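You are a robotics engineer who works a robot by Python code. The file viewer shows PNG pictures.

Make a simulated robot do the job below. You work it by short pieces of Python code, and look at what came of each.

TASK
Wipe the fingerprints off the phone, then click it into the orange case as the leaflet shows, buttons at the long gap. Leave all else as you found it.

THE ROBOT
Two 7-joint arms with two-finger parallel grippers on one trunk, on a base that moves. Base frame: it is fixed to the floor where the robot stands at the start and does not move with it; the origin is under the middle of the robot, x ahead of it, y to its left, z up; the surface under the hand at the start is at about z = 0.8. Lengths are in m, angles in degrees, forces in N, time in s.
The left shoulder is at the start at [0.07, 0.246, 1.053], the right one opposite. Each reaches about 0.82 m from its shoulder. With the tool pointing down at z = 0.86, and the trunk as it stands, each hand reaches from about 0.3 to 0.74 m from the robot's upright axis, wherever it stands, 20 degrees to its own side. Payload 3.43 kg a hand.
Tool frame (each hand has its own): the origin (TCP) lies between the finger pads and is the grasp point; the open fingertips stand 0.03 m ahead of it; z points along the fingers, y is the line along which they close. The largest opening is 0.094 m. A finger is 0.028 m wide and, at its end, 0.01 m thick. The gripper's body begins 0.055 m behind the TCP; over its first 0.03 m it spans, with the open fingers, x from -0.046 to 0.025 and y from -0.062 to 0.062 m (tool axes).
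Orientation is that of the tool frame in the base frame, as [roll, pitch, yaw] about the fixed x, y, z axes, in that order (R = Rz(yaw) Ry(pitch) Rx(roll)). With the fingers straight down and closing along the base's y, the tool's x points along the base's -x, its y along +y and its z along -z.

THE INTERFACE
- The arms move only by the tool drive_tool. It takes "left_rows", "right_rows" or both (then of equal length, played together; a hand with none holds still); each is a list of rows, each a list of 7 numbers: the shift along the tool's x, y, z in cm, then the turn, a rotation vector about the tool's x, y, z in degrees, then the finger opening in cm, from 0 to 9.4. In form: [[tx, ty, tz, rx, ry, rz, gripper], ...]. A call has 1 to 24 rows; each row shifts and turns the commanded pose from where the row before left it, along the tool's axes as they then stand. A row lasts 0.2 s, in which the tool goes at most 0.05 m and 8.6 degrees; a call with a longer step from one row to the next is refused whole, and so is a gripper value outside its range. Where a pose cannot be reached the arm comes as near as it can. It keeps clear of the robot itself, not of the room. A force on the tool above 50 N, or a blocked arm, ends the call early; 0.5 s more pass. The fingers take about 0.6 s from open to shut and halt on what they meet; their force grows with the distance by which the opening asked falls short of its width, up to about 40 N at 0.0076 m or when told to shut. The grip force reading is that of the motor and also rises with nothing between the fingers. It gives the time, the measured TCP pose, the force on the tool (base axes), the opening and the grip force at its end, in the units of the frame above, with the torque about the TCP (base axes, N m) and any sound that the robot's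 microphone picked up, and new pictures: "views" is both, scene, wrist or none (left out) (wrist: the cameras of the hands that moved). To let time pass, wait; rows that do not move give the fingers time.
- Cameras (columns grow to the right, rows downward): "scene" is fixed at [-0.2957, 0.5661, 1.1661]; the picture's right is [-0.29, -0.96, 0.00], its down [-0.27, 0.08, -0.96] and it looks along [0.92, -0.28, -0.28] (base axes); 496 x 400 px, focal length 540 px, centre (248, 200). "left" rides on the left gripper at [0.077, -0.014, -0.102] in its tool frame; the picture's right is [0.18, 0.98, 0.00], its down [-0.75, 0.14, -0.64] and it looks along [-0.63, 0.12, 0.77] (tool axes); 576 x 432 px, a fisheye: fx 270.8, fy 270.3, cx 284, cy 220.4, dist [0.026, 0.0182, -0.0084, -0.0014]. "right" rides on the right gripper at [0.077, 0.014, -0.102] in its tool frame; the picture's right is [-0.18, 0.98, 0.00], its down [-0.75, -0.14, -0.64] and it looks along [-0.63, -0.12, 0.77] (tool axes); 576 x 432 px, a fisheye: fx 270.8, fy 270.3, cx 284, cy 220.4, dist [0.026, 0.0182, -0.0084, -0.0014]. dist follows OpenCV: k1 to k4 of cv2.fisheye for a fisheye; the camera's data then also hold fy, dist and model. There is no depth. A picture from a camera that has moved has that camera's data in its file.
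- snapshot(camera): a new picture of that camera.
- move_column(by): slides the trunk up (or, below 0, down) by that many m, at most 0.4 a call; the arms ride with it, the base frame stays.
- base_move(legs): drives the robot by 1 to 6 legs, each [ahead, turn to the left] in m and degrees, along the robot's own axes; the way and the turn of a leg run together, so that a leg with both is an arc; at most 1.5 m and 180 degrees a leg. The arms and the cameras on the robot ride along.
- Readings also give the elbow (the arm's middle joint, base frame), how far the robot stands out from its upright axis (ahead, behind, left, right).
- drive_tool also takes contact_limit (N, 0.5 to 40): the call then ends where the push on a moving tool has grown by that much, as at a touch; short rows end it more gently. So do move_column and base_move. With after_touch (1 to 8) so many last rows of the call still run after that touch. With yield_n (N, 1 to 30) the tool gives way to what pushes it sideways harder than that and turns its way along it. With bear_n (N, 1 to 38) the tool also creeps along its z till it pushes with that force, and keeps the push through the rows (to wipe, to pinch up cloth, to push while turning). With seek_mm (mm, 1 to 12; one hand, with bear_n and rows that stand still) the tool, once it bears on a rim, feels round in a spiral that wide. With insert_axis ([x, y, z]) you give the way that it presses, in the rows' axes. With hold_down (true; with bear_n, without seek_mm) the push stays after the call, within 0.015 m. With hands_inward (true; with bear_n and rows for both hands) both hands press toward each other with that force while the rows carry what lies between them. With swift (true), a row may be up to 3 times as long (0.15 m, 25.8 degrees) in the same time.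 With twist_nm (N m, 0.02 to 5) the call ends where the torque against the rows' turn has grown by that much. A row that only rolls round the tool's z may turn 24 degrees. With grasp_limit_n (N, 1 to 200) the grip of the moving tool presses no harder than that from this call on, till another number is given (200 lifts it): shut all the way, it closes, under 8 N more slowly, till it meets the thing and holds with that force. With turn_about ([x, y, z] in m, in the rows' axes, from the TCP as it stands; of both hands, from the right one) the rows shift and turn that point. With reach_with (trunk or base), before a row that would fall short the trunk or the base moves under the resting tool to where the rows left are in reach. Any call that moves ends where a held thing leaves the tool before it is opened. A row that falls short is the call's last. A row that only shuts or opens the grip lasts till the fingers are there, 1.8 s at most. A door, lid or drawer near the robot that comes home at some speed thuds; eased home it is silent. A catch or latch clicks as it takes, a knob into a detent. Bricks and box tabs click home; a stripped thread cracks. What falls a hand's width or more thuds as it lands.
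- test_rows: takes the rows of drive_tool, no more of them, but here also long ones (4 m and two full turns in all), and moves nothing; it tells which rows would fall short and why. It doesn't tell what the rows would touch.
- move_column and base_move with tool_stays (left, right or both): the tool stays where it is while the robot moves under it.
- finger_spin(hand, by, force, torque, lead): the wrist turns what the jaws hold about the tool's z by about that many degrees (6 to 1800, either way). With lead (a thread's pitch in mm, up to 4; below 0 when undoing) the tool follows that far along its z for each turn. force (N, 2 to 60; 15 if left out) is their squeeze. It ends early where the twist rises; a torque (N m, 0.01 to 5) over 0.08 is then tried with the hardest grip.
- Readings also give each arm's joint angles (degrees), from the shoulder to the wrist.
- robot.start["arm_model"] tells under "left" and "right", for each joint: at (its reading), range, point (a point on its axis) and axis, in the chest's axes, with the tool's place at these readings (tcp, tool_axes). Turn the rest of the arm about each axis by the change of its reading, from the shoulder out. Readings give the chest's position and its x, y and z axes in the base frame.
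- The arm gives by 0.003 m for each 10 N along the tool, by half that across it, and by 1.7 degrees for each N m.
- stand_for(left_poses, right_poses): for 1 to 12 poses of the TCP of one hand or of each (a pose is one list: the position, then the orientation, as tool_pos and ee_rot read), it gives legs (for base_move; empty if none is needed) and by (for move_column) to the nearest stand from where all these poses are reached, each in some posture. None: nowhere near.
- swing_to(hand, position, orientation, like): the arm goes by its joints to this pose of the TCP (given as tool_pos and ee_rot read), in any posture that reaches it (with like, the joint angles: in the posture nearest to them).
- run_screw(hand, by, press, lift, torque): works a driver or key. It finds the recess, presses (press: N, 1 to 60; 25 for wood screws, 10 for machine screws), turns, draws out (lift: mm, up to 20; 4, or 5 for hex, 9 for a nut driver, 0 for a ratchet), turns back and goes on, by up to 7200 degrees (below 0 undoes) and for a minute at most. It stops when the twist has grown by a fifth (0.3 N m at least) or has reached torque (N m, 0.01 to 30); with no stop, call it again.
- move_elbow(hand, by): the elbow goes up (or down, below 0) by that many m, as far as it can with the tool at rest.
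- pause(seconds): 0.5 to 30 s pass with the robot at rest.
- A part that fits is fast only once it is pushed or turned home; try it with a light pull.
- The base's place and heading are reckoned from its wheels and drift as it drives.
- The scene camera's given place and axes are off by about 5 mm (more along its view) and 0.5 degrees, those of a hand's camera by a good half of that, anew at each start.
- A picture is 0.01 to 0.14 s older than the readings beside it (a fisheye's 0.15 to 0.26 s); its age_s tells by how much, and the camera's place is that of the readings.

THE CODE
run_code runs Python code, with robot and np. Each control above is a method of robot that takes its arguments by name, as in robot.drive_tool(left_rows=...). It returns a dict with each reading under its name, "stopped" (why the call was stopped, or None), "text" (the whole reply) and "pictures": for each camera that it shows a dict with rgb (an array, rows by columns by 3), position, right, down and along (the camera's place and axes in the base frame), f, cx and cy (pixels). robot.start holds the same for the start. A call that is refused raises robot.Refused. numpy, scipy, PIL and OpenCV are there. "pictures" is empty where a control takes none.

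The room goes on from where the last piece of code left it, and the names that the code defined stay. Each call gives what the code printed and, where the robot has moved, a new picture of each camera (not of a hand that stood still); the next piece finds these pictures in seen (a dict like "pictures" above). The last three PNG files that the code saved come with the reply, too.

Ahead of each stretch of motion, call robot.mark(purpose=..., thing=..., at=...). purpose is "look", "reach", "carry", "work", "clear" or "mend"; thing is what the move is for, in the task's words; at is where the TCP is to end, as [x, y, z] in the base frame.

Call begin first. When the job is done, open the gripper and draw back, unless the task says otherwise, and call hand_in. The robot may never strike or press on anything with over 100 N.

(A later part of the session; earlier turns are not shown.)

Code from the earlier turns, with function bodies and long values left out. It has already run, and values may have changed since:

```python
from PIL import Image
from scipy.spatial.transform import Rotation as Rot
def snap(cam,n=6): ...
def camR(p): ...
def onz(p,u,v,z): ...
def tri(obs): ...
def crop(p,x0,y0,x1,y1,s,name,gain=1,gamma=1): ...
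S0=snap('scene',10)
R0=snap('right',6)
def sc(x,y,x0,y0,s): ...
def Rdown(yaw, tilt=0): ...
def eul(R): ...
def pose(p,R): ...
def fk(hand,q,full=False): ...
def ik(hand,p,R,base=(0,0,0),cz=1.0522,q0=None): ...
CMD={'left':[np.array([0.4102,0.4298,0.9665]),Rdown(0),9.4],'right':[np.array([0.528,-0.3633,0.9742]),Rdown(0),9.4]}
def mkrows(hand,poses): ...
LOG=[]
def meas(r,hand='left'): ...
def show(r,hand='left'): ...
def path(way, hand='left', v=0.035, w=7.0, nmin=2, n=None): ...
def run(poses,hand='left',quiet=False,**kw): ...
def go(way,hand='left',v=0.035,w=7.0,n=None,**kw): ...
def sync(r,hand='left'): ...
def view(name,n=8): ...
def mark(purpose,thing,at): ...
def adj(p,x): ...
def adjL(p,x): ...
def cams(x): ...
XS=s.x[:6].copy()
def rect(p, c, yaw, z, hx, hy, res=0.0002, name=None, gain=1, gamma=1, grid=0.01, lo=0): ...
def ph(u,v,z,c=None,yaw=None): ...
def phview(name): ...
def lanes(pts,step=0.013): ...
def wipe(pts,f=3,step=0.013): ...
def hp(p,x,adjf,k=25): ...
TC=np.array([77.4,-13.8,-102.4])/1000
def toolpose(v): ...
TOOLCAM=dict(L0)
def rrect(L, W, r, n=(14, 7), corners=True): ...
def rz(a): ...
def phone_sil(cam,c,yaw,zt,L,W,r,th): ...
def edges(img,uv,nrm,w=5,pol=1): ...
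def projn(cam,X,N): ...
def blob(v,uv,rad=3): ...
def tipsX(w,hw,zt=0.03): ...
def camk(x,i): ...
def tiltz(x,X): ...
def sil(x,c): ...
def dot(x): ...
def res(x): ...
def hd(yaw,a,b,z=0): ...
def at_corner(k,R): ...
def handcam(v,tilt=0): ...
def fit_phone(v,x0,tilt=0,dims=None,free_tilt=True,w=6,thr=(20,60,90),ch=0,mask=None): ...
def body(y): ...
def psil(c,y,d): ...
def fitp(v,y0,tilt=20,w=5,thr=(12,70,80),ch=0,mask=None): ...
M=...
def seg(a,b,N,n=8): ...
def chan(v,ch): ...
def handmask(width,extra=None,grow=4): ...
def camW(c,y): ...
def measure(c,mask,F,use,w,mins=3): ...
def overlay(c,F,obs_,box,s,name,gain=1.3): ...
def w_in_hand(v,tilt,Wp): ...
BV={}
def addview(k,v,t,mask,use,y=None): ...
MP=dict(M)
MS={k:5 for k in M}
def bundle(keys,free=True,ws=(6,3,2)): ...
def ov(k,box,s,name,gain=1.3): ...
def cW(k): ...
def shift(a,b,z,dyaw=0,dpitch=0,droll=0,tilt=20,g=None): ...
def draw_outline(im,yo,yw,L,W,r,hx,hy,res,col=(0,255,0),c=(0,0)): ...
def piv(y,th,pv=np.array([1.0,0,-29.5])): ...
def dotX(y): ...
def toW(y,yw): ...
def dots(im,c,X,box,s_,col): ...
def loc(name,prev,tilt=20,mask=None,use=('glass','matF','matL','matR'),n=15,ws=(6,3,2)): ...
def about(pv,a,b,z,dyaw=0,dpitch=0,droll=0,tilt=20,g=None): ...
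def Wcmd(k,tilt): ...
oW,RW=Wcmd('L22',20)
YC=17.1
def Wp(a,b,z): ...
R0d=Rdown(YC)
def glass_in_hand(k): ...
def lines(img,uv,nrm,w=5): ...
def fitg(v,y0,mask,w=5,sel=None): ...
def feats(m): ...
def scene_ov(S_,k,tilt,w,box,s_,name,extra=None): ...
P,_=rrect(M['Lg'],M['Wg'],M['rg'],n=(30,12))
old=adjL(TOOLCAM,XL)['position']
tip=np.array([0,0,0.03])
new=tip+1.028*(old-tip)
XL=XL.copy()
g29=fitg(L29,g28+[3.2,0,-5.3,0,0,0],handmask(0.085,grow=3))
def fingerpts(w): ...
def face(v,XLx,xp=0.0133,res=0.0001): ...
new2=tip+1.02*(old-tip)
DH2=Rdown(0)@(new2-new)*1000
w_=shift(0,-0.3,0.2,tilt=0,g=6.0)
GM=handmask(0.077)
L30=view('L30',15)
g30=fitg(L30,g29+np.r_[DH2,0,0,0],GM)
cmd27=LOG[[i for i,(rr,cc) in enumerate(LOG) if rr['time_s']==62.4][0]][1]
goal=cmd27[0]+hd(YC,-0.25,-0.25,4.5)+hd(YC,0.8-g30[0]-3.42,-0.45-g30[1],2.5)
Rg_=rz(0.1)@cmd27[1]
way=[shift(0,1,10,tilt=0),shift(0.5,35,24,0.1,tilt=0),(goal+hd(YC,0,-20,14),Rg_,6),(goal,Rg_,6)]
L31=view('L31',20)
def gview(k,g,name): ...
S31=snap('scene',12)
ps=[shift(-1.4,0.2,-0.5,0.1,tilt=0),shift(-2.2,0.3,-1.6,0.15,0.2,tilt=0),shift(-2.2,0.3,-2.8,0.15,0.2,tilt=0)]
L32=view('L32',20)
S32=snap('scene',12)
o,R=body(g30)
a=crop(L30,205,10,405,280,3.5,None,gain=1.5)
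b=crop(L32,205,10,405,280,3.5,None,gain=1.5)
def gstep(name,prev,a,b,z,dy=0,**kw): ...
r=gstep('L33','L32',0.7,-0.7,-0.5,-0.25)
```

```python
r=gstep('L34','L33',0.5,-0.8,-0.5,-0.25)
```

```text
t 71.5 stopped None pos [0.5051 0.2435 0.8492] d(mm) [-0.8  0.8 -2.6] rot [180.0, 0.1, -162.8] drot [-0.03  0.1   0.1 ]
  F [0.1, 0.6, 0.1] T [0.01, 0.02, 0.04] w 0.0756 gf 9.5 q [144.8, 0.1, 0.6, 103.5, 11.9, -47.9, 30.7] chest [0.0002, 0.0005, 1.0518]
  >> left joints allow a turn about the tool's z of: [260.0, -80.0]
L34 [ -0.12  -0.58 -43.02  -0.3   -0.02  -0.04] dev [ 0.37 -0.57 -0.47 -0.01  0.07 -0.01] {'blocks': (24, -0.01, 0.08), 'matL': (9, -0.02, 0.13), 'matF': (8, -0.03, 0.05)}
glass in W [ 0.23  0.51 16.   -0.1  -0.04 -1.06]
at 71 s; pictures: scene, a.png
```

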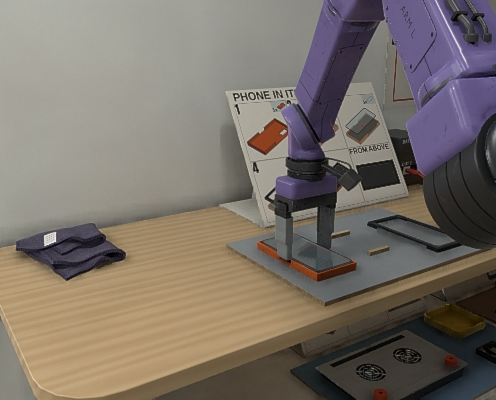

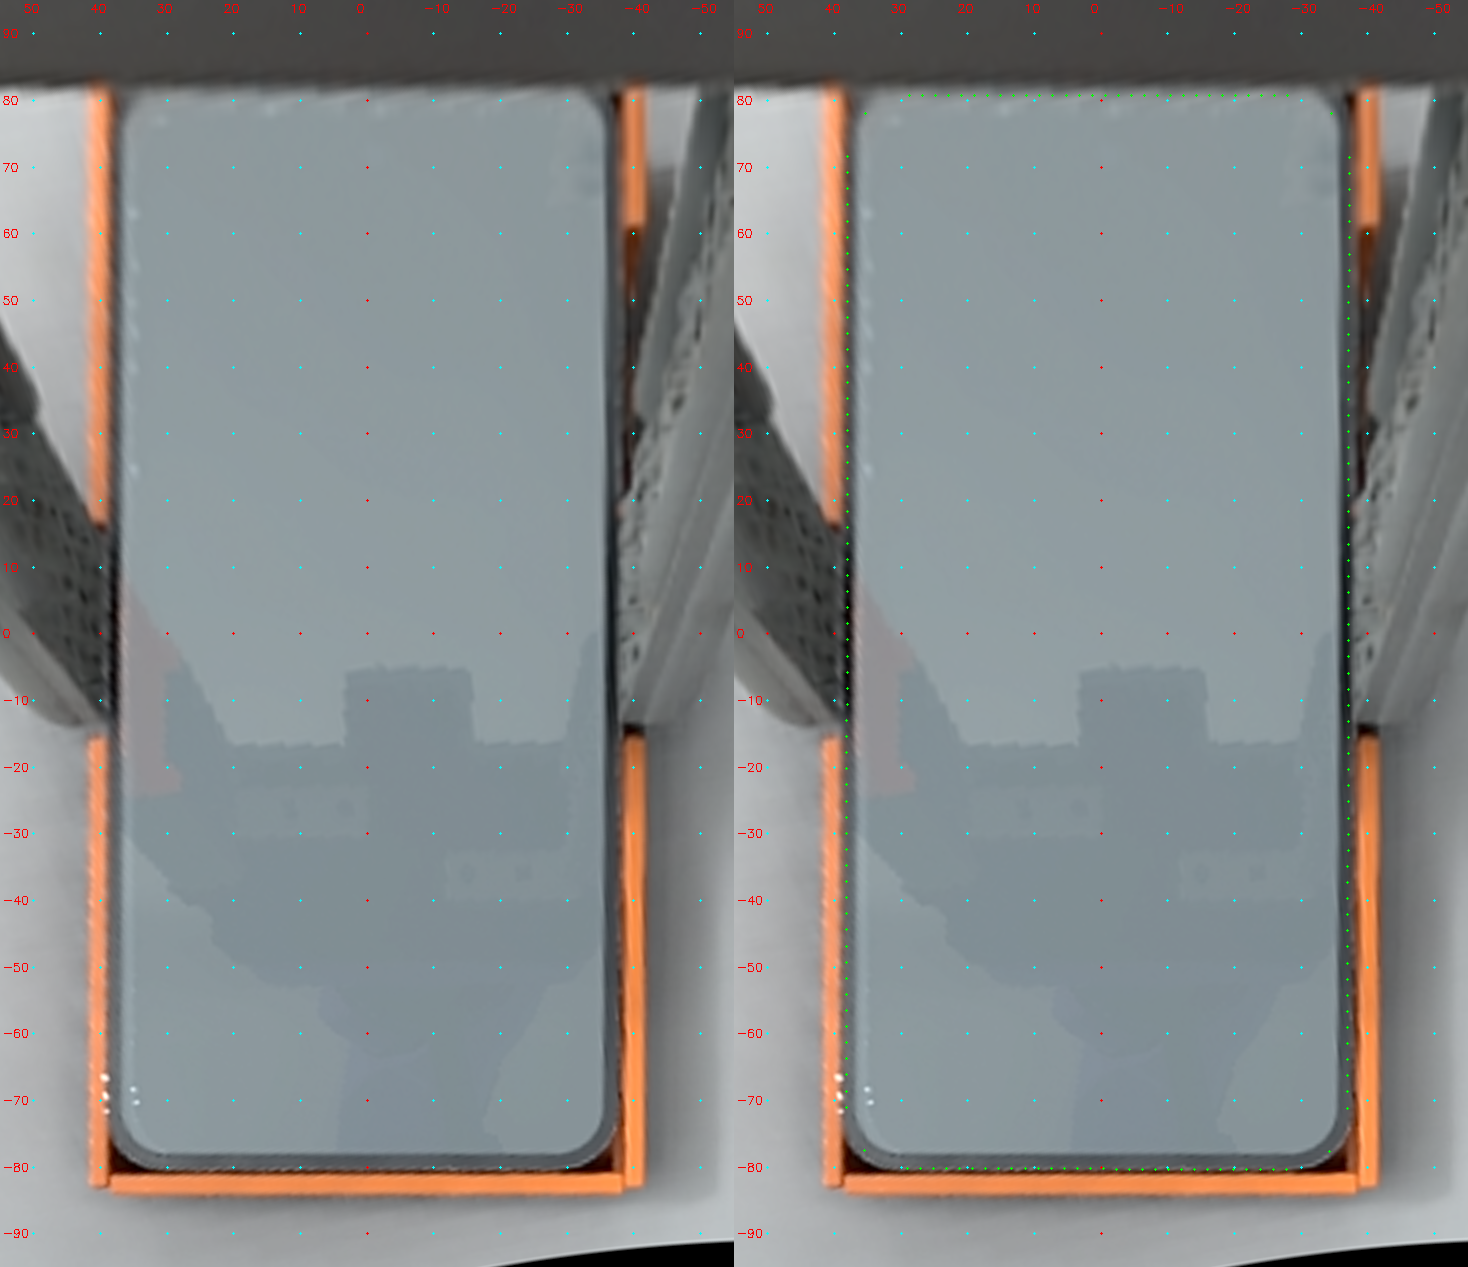

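```python
ps=[shift(0.2,-0.3,-0.9,tilt=0),shift(0.2,-0.4,-1.8,tilt=0)]
mark('carry','screen glass',ps[-1][0]); r=run(ps)
v=view('L35',20); addview('L35',v,0,GM,['blocks','matL','matF'],y=BV['L34']['y']-[.2,-.4,-1.8,0,0,0]); BV['L35']['y0'][:3]=BV['L35']['y'][:3]; bundle(['L35'],free=False,ws=(3,3,2))
print('glass in W',toW(g30,BV['L35']['y']).round(2)); gview('L35',g30,'a.png')
S35=snap('scene',12); crop(S35,240,215,380,295,9,'c.png',gain=1.5,gamma=0.8);
```

```text
t 72.0 stopped None pos [0.5055 0.2432 0.8489] d(mm) [-0.7  0.9 -1.1] rot [180.0, 0.1, -162.8] drot [-0.03  0.1   0.1 ]
  F [-0.7, 0.9, 4.4] T [0.07, 0.09, -0.04] w 0.0756 gf 9.8 q [144.5, 0.1, 0.6, 103.2, 11.9, -48.0, 30.8] chest [-0.0003, -0.0012, 1.0526]
  >> left joints allow a turn about the tool's z of: [260.0, -80.0]
L35 [ -0.49   0.67 -42.61  -0.28   0.01  -0.02] dev [-0.17  0.86 -1.39  0.03  0.1   0.07] {'blocks': (24, -0.04, 0.09), 'matL': (9, -0.02, 0.09), 'matF': (8, -0.03, 0.06)}
glass in W [ 0.61 -0.74 15.59 -0.12 -0.07 -1.09]
at 72 s; pictures: scene, a.png, c.png
```

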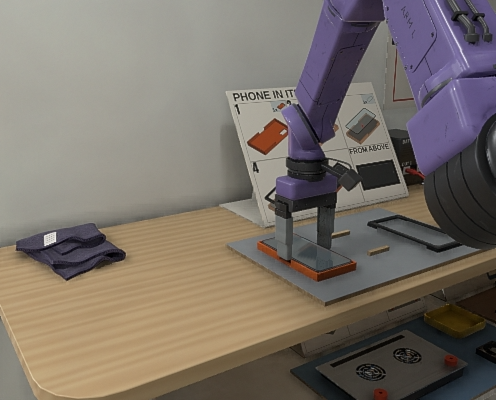

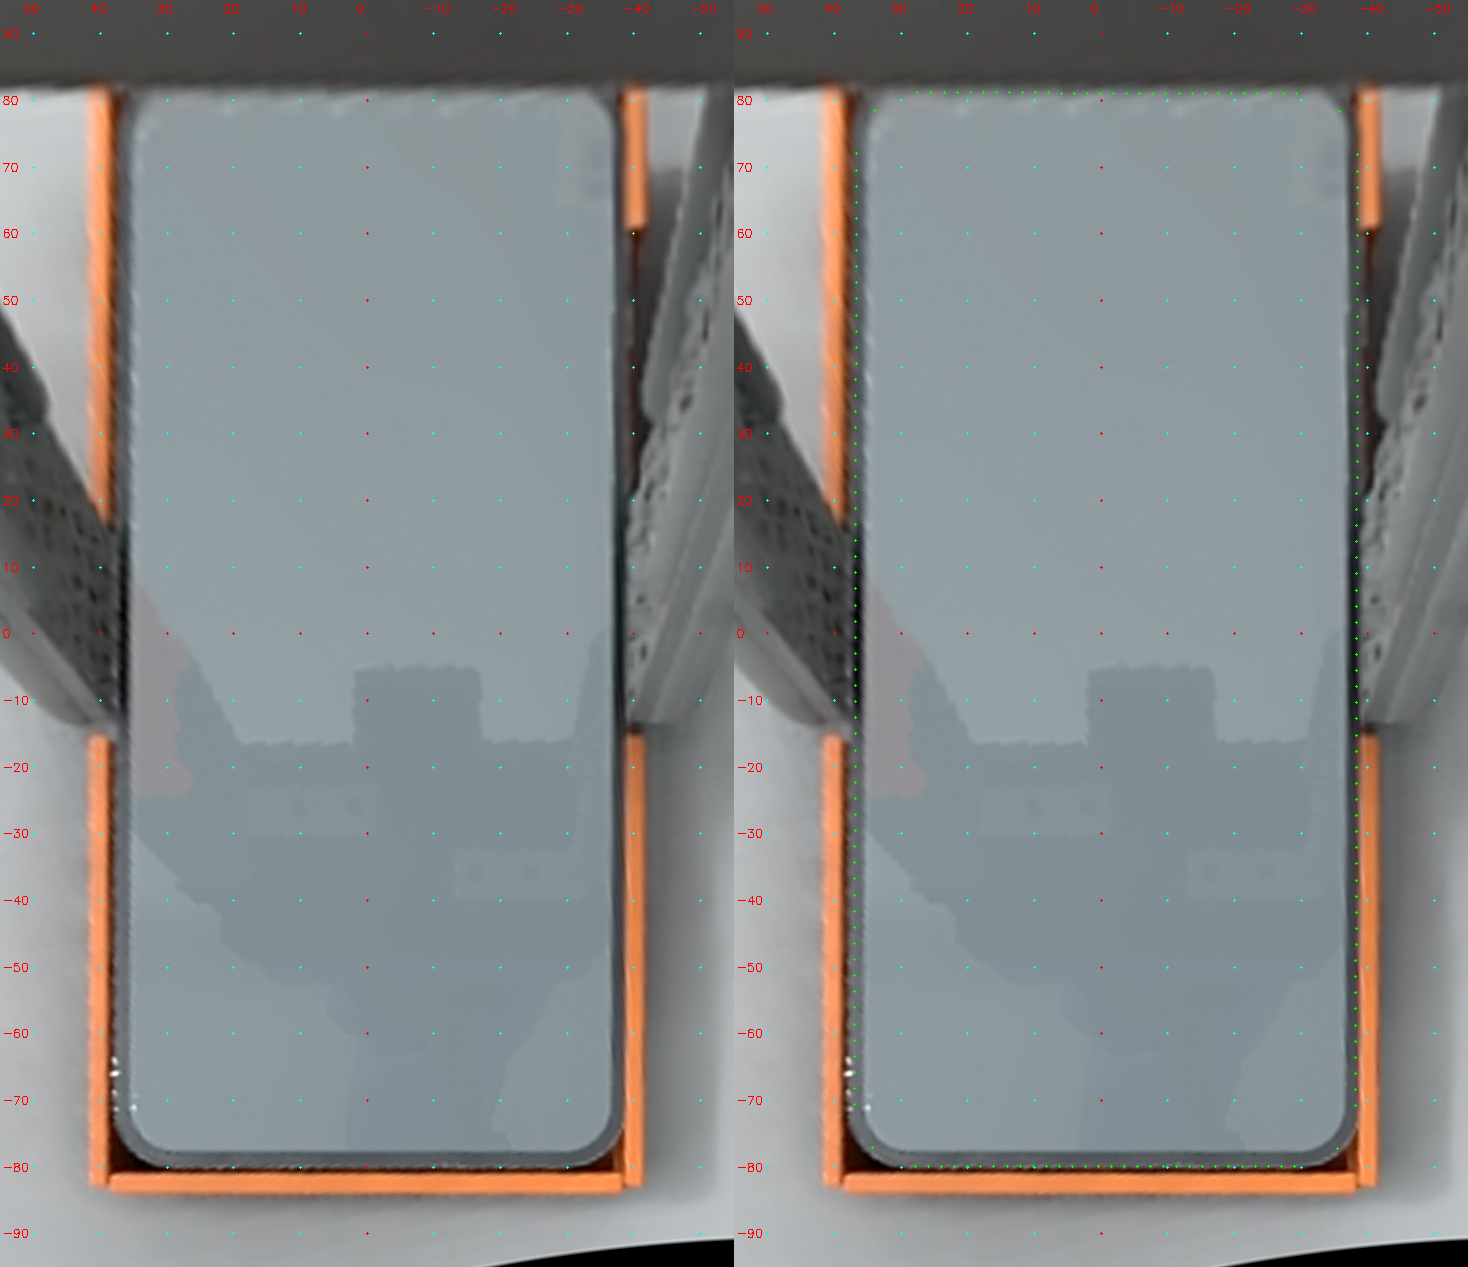

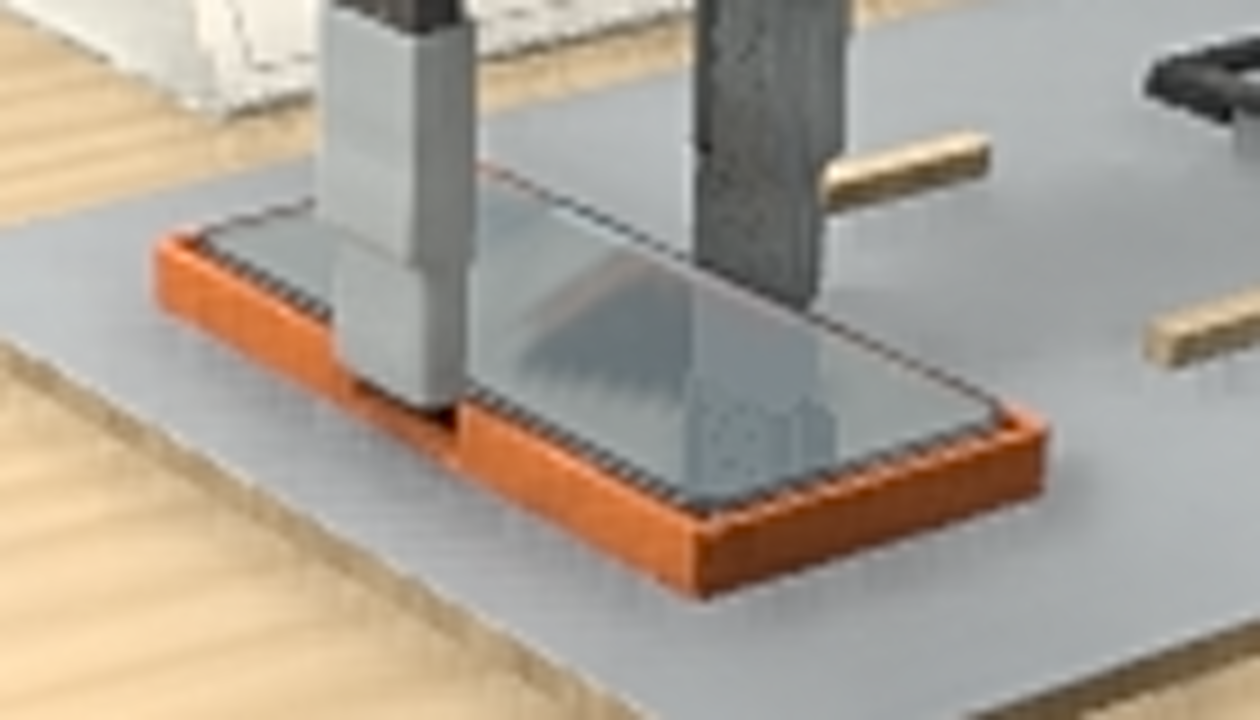

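```python
w_=shift(0,0.4,0.9,tilt=0)
mark('clear','screen glass',w_[0])
r=run([w_,(w_[0],w_[1],8.1),(w_[0],w_[1],8.6)])
GM2=handmask(0.087)
v=view('L36',20); addview('L36',v,0,GM2,['blocks','matL','matF'],y=BV['L35']['y']); BV['L36']['y0'][:3]=BV['L36']['y'][:3]; bundle(['L36'],free=False,ws=(3,3,2))
ims=[rect(cW(k),[0,0],0,M['H']/1000,0.095,0.055,res=0.00015,gain=1.5,gamma=0.8) for k in('L35','L36')]
Image.fromarray(np.hstack(ims)).save('a.png')
S36=snap('scene',12); crop(S36,240,215,380,295,9,'c.png',gain=1.5,gamma=0.8);
```

```text
t 73.0 stopped None pos [0.5054 0.2435 0.8481] d(mm) [-0.7  0.8 -2.8] rot [179.9, 0.0, -162.8] drot [0.03 0.22 0.1 ]
  F [-0.8, -1.2, 0.0] T [0.01, -0.04, 0.0] w 0.0865 gf 0.0 q [144.3, 0.1, 0.5, 103.1, 11.8, -48.0, 30.7] chest [0.001, -0.0013, 1.0533]
  >> left_mean force: [0.21, -0.02, 0.07]
  >> right_mean force: [0.1, -0.03, 0.24]
  >> left joints allow a turn about the tool's z of: [260.0, -80.0]
L36 [ -1.82   0.56 -41.06  -0.31   0.    -0.16] dev [-1.33 -0.11  1.55 -0.02  0.02 -0.19] {'blocks': (22, -0.06, 0.08), 'matL': (9, -0.11, 0.12), 'matF': (7, 0.01, 0.05)}
at 73 s; pictures: scene, left, a.png, c.png
```

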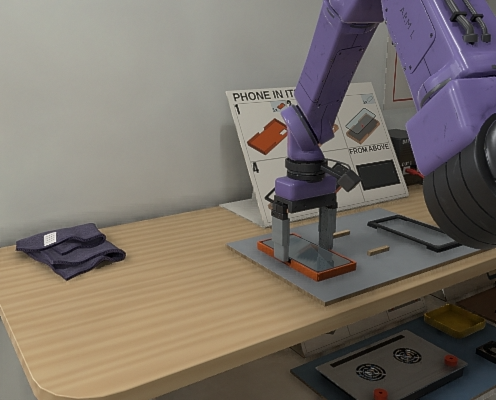

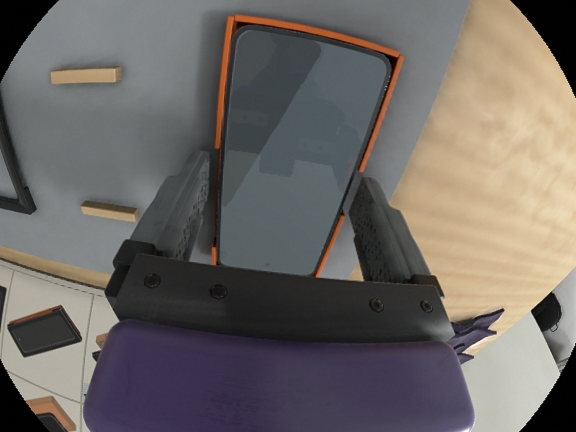

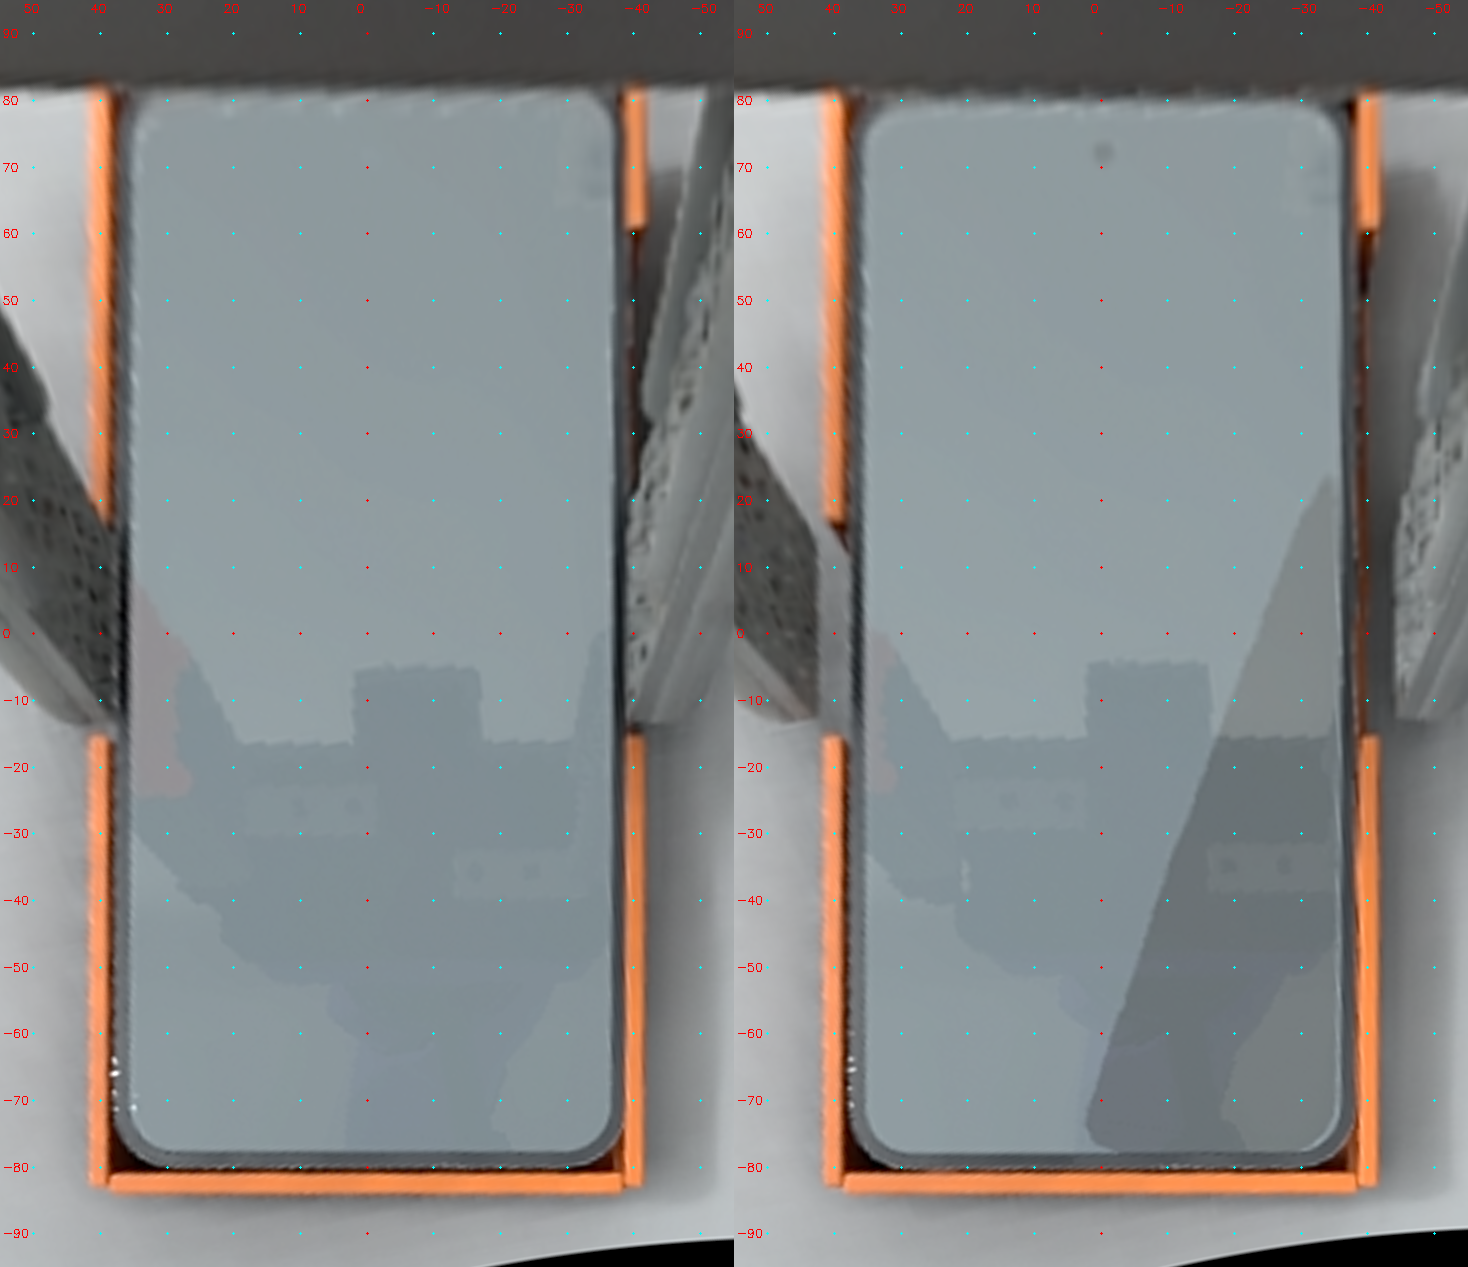

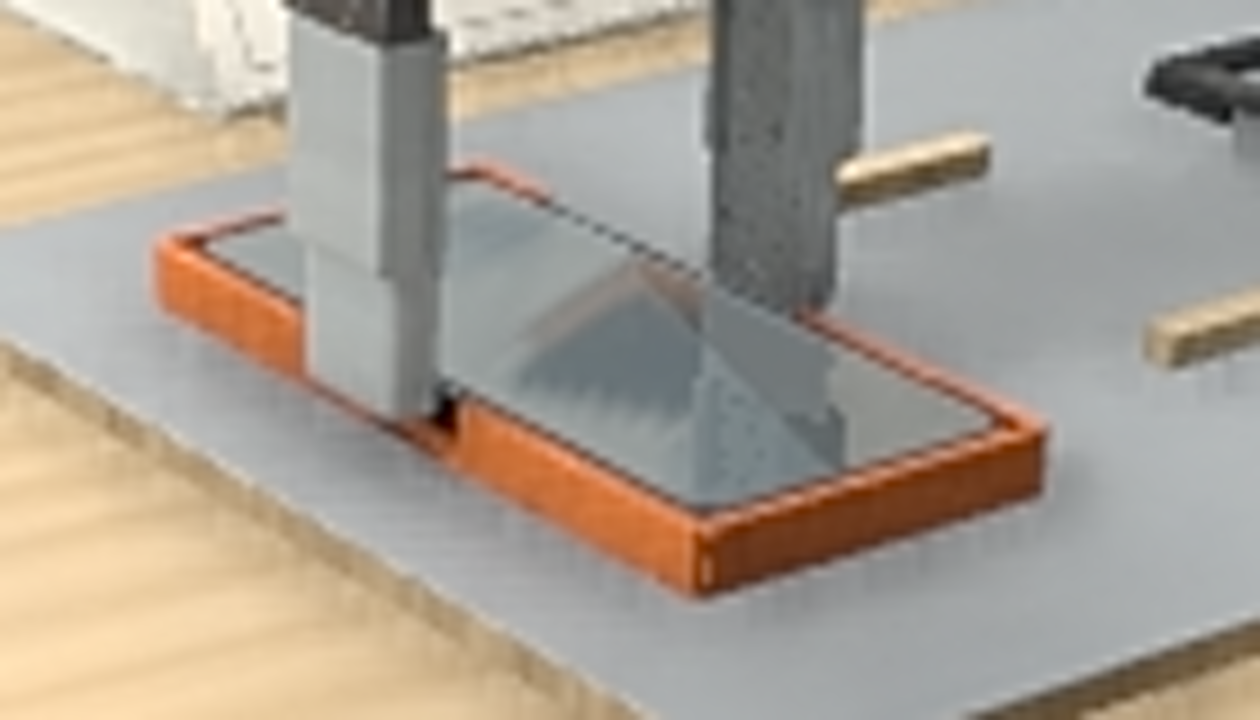

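```python
cs=camW(adj(S0,XS),BV['S']['y'])
ims=[rect(c_,[-0.015,-0.26],0,0.009,0.11,0.07,res=0.00028,gain=1.8,gamma=0.7) for c_ in(cs,cW('L23'),cW('L17'))]
Image.fromarray(np.hstack(ims)).save('a.png')
crop(S0,360,205,480,260,11,'b.png',gain=2,gamma=0.7)
crop(R0,500,25,576,215,6,'c.png',gain=2,gamma=0.7);
```

```text
at 73 s; pictures: a.png, b.png, c.png
```

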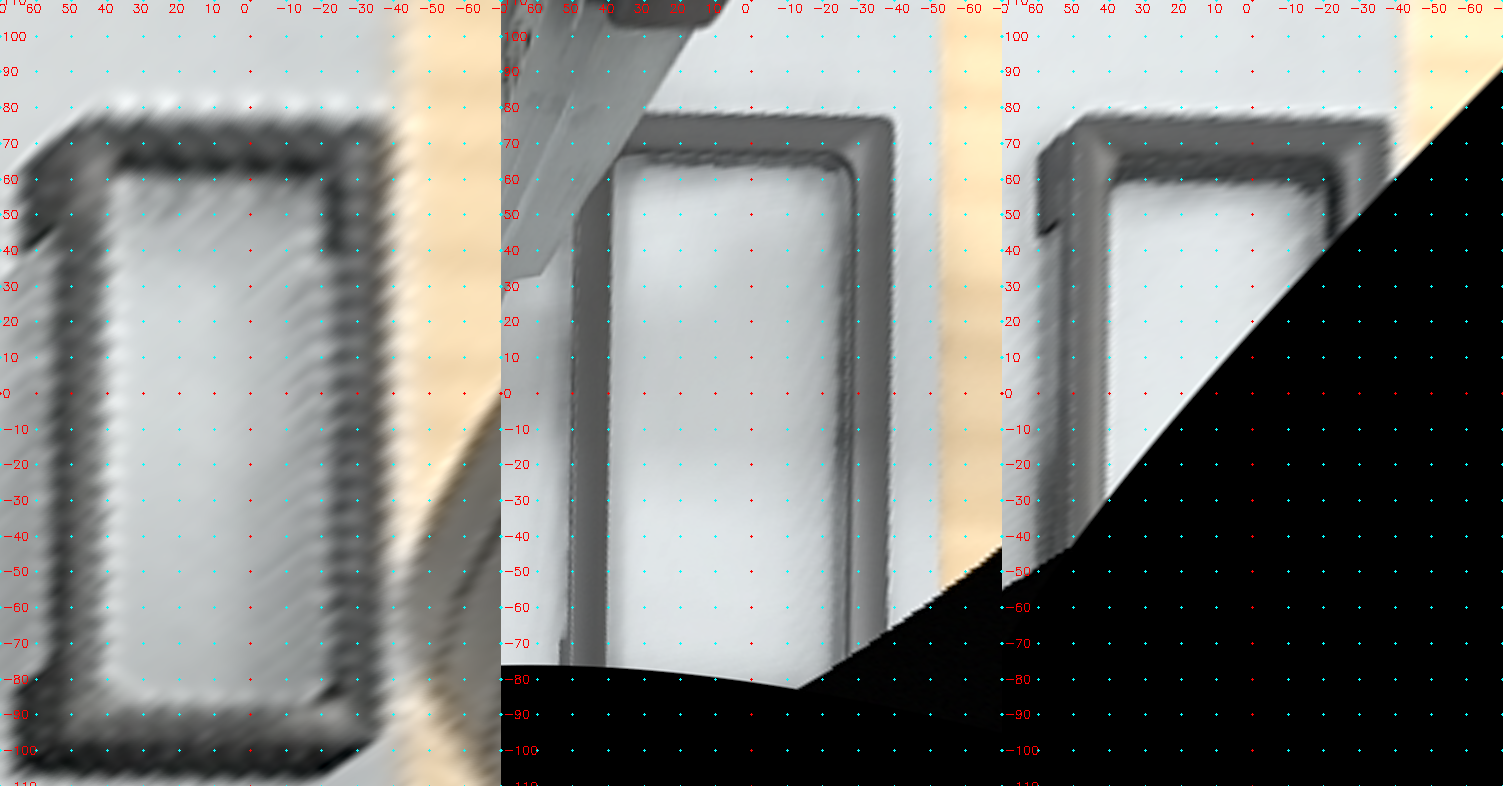

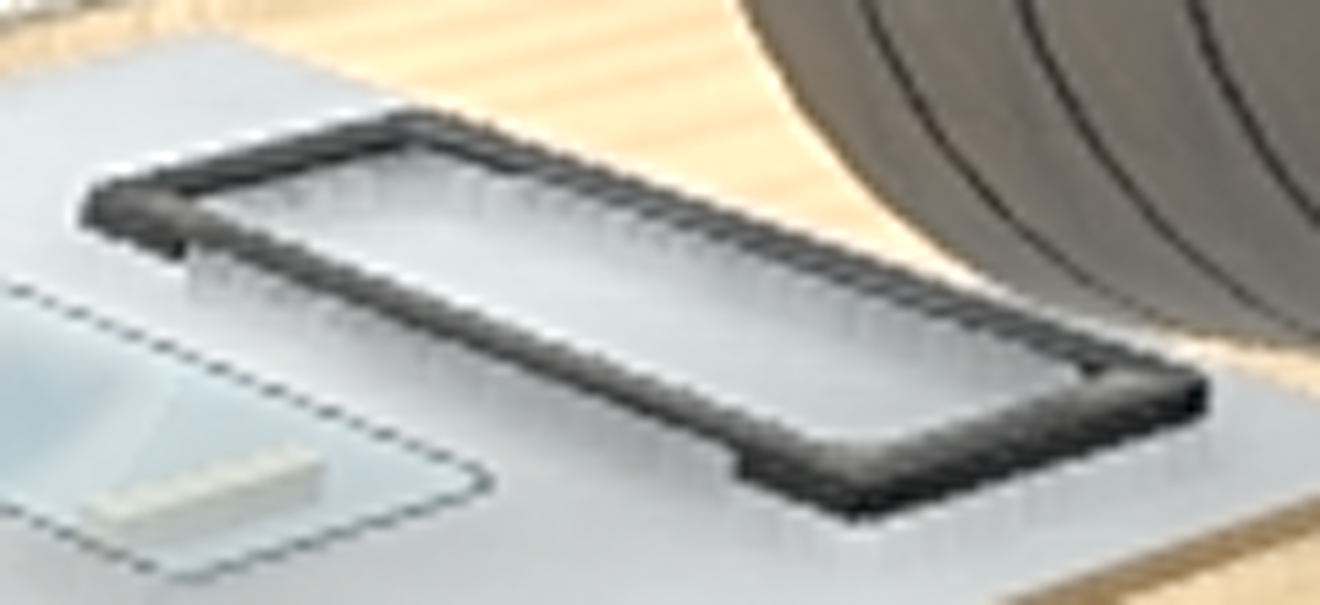

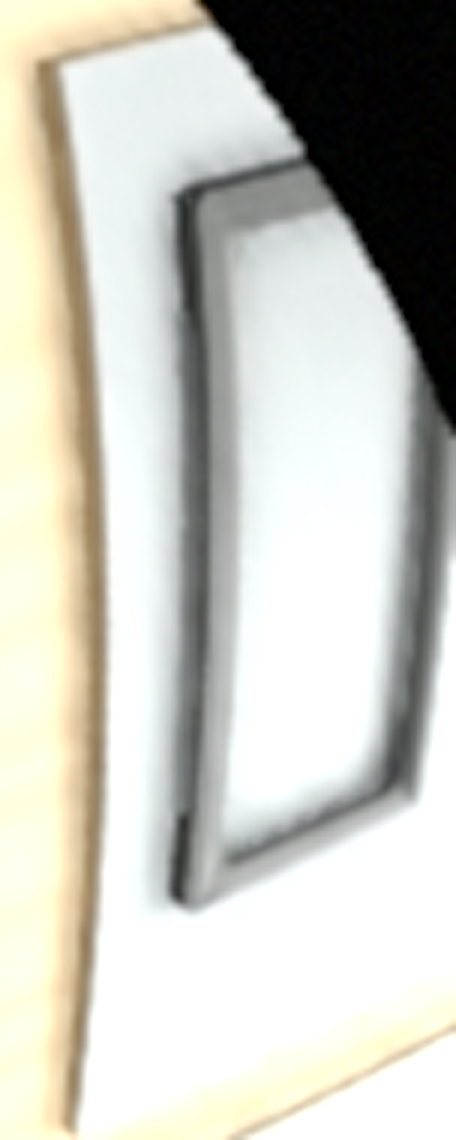

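```python
oW=oW+np.array([-2.4,-1.5,4.6])/1000
p,R,_=CMD['left']; tgt=Wp(-25,-254.5,48)
way=[(p+[0,0,0.014],R,9.4),(Wp(-4,-40,78),R0d,9.4),(Wp(-22,-225,76),R0d,9.4),(tgt,R0d,9.4)]
ps=path(way,v=0.025); ps=[(p+[0,0,0.005],R,9.0)]+ps[0:]
print(robot.test_rows(left_rows=mkrows('left',ps+[(tgt-[0,0,0.015],R0d,9.4)]))['text']); print(np.round(mkrows('left',ps),1)[:4])
mark('reach','case frame',tgt-[0,0,0.014])
r=run(ps)
FM=handmask(0.0955)
L37=view('L37',25); addview('L37',L37,0,FM,['blocks','matL','matR','matN'],y=[25,254.5,-48,0,0,0]); BV['L37']['y0'][:3]=BV['L37']['y'][:3]; bundle(['L37'],free=False,ws=(5,3,3,2))
ov('L37',(0,0,576,300),2.4,'a.png')
rect(handcam(L37,0),[0,0],0,(BV['L37']['y'][2]+7)/1000,0.1,0.065,res=0.00015,gain=1.8,gamma=0.7,name='b.png');
```

```text
every row is in reach
[[-0.   0.  -0.5  0.   0.   0.   9. ]
 [-0.   0.  -0.7 -0.  -0.  -0.   9.2]
 [ 0.1 -0.9 -1.5  0.   0.1  0.   9.4]
 [ 0.4 -2.7 -1.1  0.   0.1  0.   9.4]]
t 76.4 stopped None pos [ 0.5527 -0.0068  0.8571] d(mm) [-2.4  1.2 -1.7] rot [179.9, 0.0, -162.8] drot [0.1  0.03 0.1 ]
  F [-1.0, -0.9, -0.3] T [0.02, -0.02, -0.02] w 0.0925 gf 0.0 q [126.8, -13.6, 28.1, 69.9, 1.4, -68.6, 73.1] chest [0.0007, -0.0014, 1.0529]
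  >> left joints allow a turn about the tool's z of: [290.0, -30.0]
L37 [ 27.34 254.41 -51.18  -0.18   0.18  -0.98] dev [ 2.34 -0.09 -3.18  0.18  0.09 -0.96] {'blocks': (14, -0.09, 0.24), 'matL': (13, 0.31, 0.67), 'matR': (7, -0.03, 0.05), 'matN': (8, 0.11, 0.28)}
at 76 s; pictures: scene, left, a.png, b.png
```

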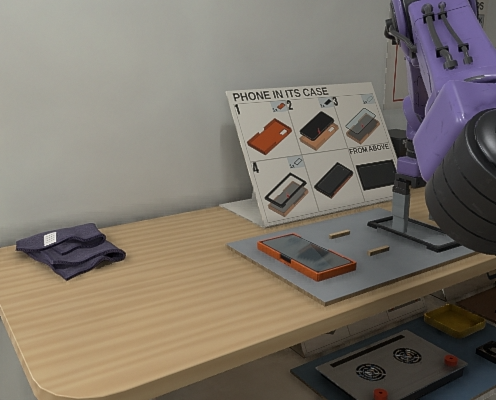

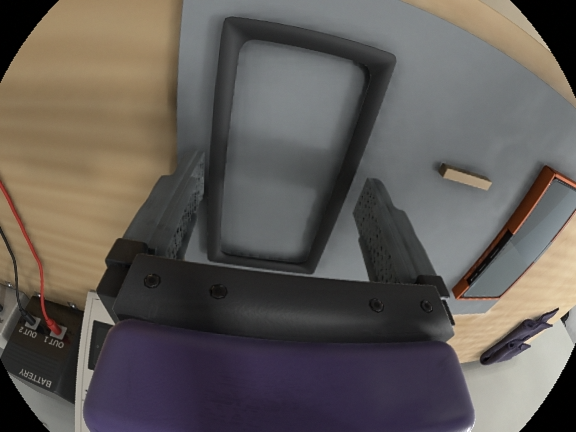

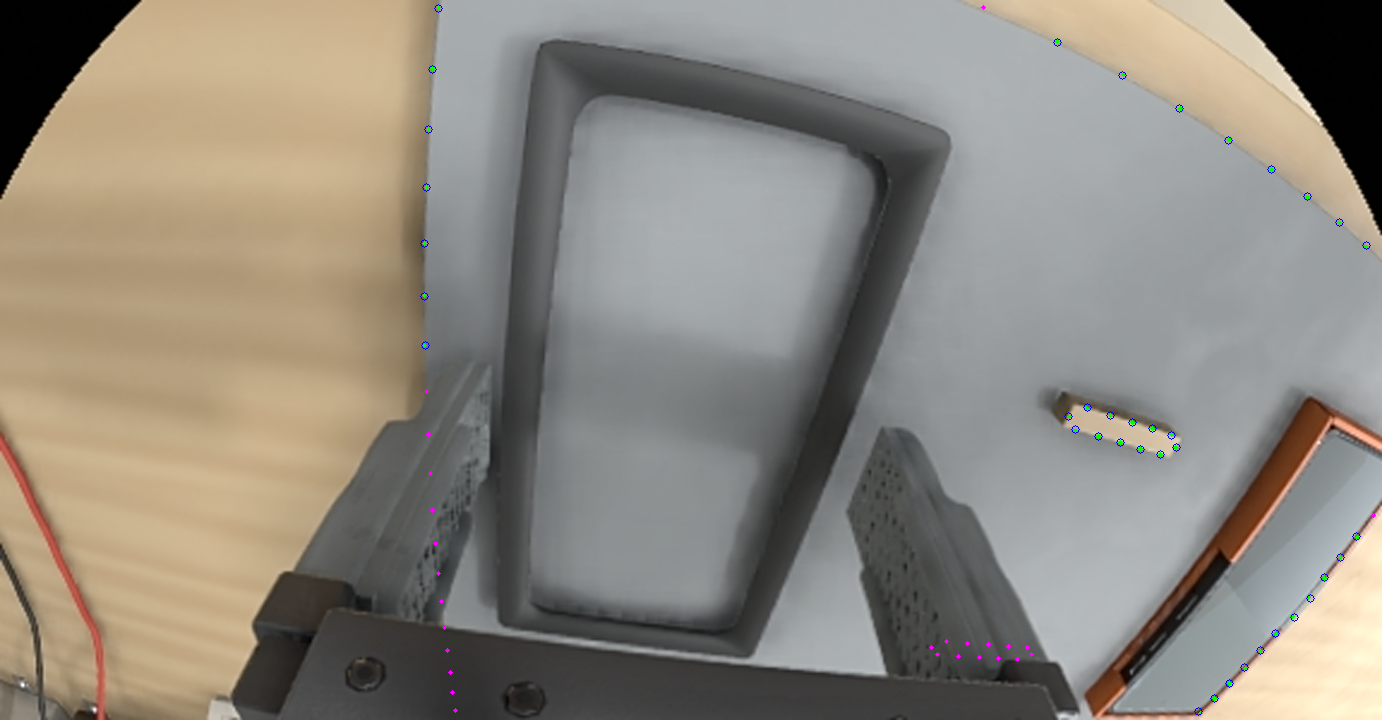

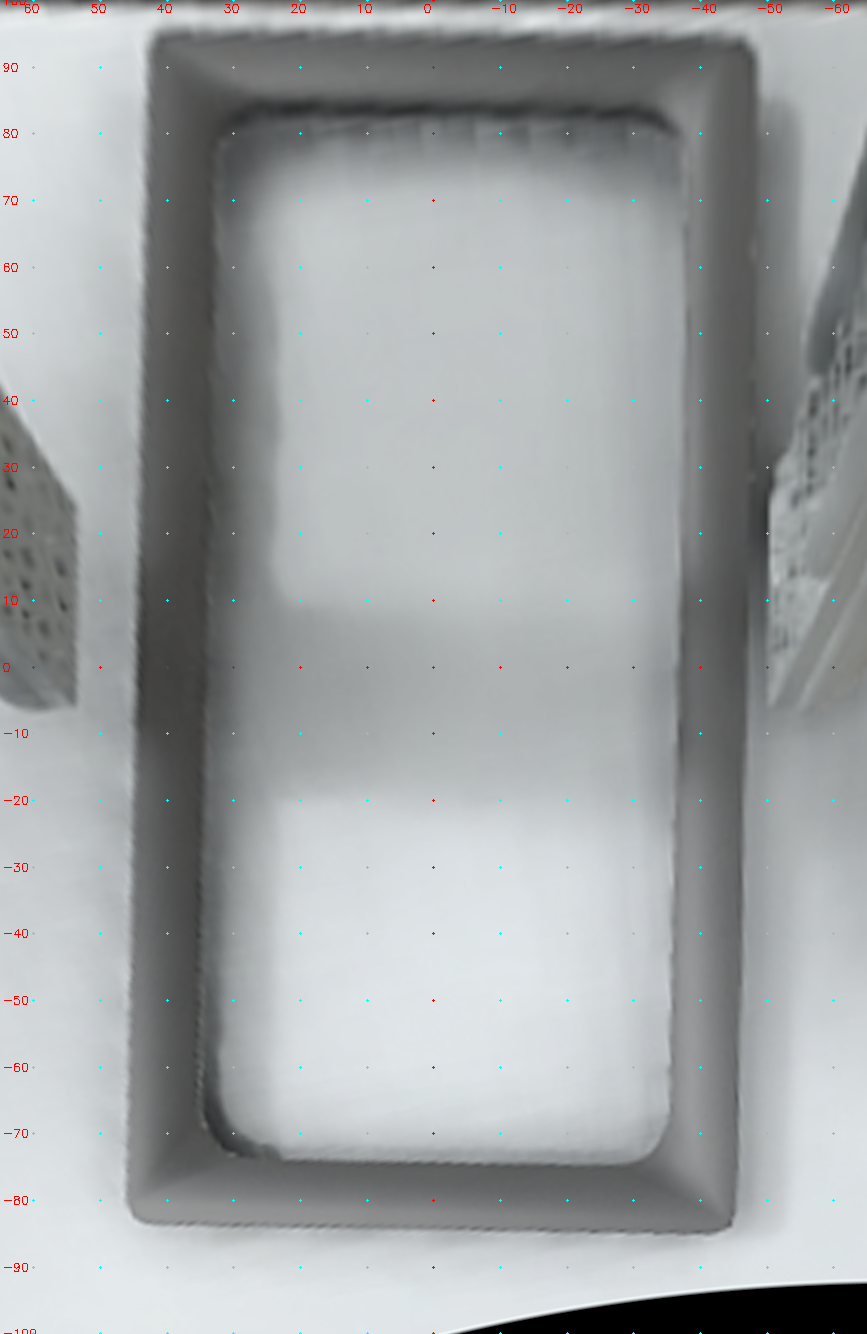

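```python
fr=dict(fx=-23,fy=-254.5,fyaw=-0.8,Lf=176,Wf=89.5,fzt=8.5,fzb=5.5,Li=155,Wi=69); M.update(fr); MP.update(fr); MS.update({k:4 for k in fr})
def frame_local(m):
    L,W,zt,zb,Li,Wi=m['Lf']/2,m['Wf']/2,m['fzt'],m['fzb'],m['Li']/2,m['Wi']/2
    return {'fLo':seg([-75,W,zt],[75,W,zt],[0,1,0],14),'fRo':seg([-75,-W,zt],[75,-W,zt],[0,-1,0],14),'fFo':seg([L,-36,zt],[L,36,zt],[1,0,0]),'fNo':seg([-L,-36,zt],[-L,36,zt],[-1,0,0]),
      'fLob':seg([-50,W,zb],[50,W,zb],[0,1,0],10),'fLi':seg([-65,Wi,zt],[60,Wi,zt],[0,-1,0],12),'fNi':seg([-Li,-25,zt],[-Li,18,zt],[1,0,0]),'fNb':seg([-L,-36,0],[-L,36,0],[-1,0,0]),'fRib':seg([-60,-Wi,zb],[55,-Wi,zb],[0,1,0],10)}
_feats3=feats
def feats(m):
    F=_feats3(m); R=rz(m['fyaw'])
    for k,(X,N) in frame_local(m).items(): F[k]=(X@R.T+[m['fx'],m['fy'],0],N@R.T,'Y',1)
    return F
for k in('L0','L16','L17','L23','L24','L36'): BV[k]['use']=[u for u in BV[k]['use'] if not u.startswith('f')]+['fRo','fFo','fLi']+(['fLob'] if k in('L23','L24') else [])
BV['S']['use']=['leftBot','farTopI','rightTopI','leftTopO','nearTopO','glass','matF','fRo','fFo','fLi','fNi','fNb','fLob']
BV['L37']['use']=['blocks','matR','matN','fLo','fRo','fFo','fNo','fNi','fRib']; BV['L37']['y']=np.array([27.3,254.4,-49,-0.1,0.1,-0.1]); BV['L37']['y0'][:3]=[27,254.4,-49]
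bundle(['L37'],free=False,ws=(3,3,3))
bundle(['L0','L16','L17','S','L23','L24','L36','L37'],ws=(3,2))
ov('L37',(150,0,576,300),3,'a.png')
def comp(yw,y): 
    ow,Rw_=body(yw); o,R=body(y); e=Rot.from_matrix(Rw_@R).as_euler('ZYX',degrees=True); return np.r_[(ow+Rw_@o)*1000,e[0],-e[1],e[2]]
f37=comp(BV['L37']['y'],np.array([M['fx'],M['fy'],0,M['fyaw'],0,0])); print('frame in hand',f37.round(2))
crop(L37,445,155,576,310,8,'b.png',gain=1.8,gamma=0.7);
```

```text
L37 [ 27.39 252.66 -47.28  -0.26   0.42   0.36] dev [ 0.39 -1.74  1.72  0.1   0.33  0.37] {'blocks': (14, 0.0, 0.73), 'matR': (7, 0.47, 0.09), 'matN': (8, 0.31, 0.1), 'fLo': (14, -0.04, 0.25), 'fRo': (11, 0.08, 0.19), 'fNo': (8, 0.65, 0.08), 'fNi': (8, 0.2, 0.09), 'fRib': (10, 0.52, 0.19)}
{'Lo': 169.48, 'Wo': 82.95, 't': 2.68, 'H': 12.99, 'Lb': 169.66, 'Wb': 83.14, 'hf': 2.42, 'g0': -17.0, 'g1': 16.0, 'g2': 61.0, 'gx': -0.73, 'gy': -125.13, 'gyaw': -0.07, 'Lg': 159.15, 'Wg': 73.25, 'rg': 8.21, 'zg': 9.1, 'mx0': -140.24, 'mx1': 138.48, 'my0': 74.34, 'my1': -324.05, 'myaw': -0.02, 'bx0': -50.58, 'bx1': 49.32, 'by': -124.77, 'bl': 47.51, 'bw': 7.57, 'bz': 7.58, 'fx': -22.89, 'fy': -256.16, 'fyaw': -0.83, 'Lf': 175.39, 'Wf': 89.58, 'fzt': 7.72, 'fzb': 5.14, 'Li': 155.4, 'Wi': 69.59}
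L0 [  95.74 -185.32 -161.78   17.06    0.07    0.04] dev [-0.92  2.77  0.37  0.07  0.09  0.04] {'rightTopI': (8, -0.0, 0.06), 'rightFloorI': (8, 0.0, 0.03), 'leftBot': (7, -0.01, 0.22), 'leftTopO': (8, -0.14, 0.15), 'leftTopI': (7, -0.11, 0.08), 'nearTopI': (8, -0.0, 0.09), 'nearTopO': (8, 0.01, 0.07), 'glass': (42, 0.0, 0.05), 'matF': (7, -0.07, 0.07), 'matN': (12, -0.09, 0.03), 'matR': (8, -0.09, 0.03), 'fRo': (4, -0.1, 0.04), 'fFo': (8, 0.01, 0.08), 'fLi': (9, 0.0, 0.04)}
L16 [ 35.6  -99.57 -86.95  25.47  -0.09  -0.05] dev [ 0.29 -0.13  1.39  0.28 -0.08 -0.12] {'rightTopI': (8, -0.15, 0.21), 'rightFloorI': (8, 0.0, 0.06), 'leftBot': (7, -0.01, 0.1), 'leftTopO': (8, 0.07, 0.17), 'leftTopI': (8, -0.02, 0.16), 'nearTopI': (8, 0.01, 0.04), 'nearTopO': (8, -0.02, 0.12), 'glass': (44, 0.01, 0.05), 'matF': (6, 0.08, 0.04), 'matR': (11, -0.0, 0.07), 'blocks': (23, 0.0, 0.09), 'fRo': (7, -0.01, 0.03), 'fFo': (8, -0.0, 0.09), 'fLi': (8, -0.05, 0.11)}
L17 [ 21.93   2.73 -65.56   0.65   0.18  -0.25] dev [ 3.03  1.74  1.06  0.17  0.24 -0.14] {'glass': (38, 0.04, 0.06), 'matF': (8, 0.04, 0.05), 'matL': (13, -0.0, 0.09), 'matR': (5, 0.08, 0.04), 'blocks': (28, -0.05, 0.12), 'fFo': (8, -0.0, 0.04), 'fLi': (7, -0.1, 0.0)}
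S [505.42 246.33 806.92  16.94   0.31   0.09] dev [-0.38  3.66  2.42 -0.06  0.31  0.09] {'leftBot': (14, -0.01, 0.11), 'farTopI': (12, 0.09, 0.06), 'rightTopI': (8, 0.2, 0.1), 'leftTopO': (8, 0.06, 0.19), 'nearTopO': (8, -0.09, 0.09), 'glass': (44, 0.0, 0.26), 'matF': (20, -0.1, 0.08), 'fRo': (14, -0.09, 0.12), 'fFo': (8, 0.0, 0.03), 'fLi': (12, 0.06, 0.08), 'fNi': (8, 0.24, 0.35), 'fNb': (8, 0.24, 0.05), 'fLob': (10, 0.1, 0.06)}
L23 [  1.01 123.94 -58.49  -0.18   0.03  -0.07] dev [ 0.23  0.6  -1.53  0.04  0.08 -0.03] {'glass': (46, -0.01, 0.06), 'matL': (15, 0.03, 0.04), 'matR': (15, -0.0, 0.04), 'matN': (2, -0.1, 0.0), 'blocks': (28, -0.0, 0.11), 'fRo': (12, -0.01, 0.1), 'fFo': (4, -0.0, 0.07), 'fLi': (11, 0.02, 0.04), 'fLob': (9, 0.01, 0.09)}
L24 [ -0.04 126.59 -36.89  -0.09  -0.11   0.06] dev [-0.1   1.58 -1.03  0.07 -0.02  0.16] {'glass': (33, -0.02, 0.11), 'matL': (13, 0.1, 0.05), 'matR': (13, -0.0, 0.08), 'matF': (1, 0.1, 0.0), 'blocks': (28, -0.0, 0.11), 'fRo': (10, -0.01, 0.06), 'fFo': (4, -0.02, 0.08), 'fLi': (11, 0.01, 0.07), 'fLob': (9, 0.02, 0.06)}
L36 [ -1.74   0.72 -40.93  -0.29  -0.05  -0.1 ] dev [-1.25  0.05  1.68  0.   -0.03 -0.13] {'blocks': (22, -0.01, 0.08), 'matL': (9, -0.02, 0.06), 'matF': (7, -0.01, 0.03), 'fFo': (4, -0.03, 0.05), 'fLi': (3, 0.01, 0.0)}
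L37 [ 27.54 254.36 -49.01  -0.3    0.15  -0.19] dev [ 0.54 -0.04 -0.01  0.06  0.06 -0.18] {'blocks': (14, 0.06, 0.1), 'matR': (7, -0.03, 0.05), 'matN': (8, 0.09, 0.13), 'fLo': (14, 0.01, 0.08), 'fRo': (12, 0.04, 0.24), 'fNo': (8, -0.03, 0.15), 'fNi': (8, -0.02, 0.11), 'fRib': (10, 0.05, 0.21)}
frame in hand [  3.3   -1.67 -48.2   -1.13   0.15  -0.19]
at 76 s; pictures: a.png, b.png
```

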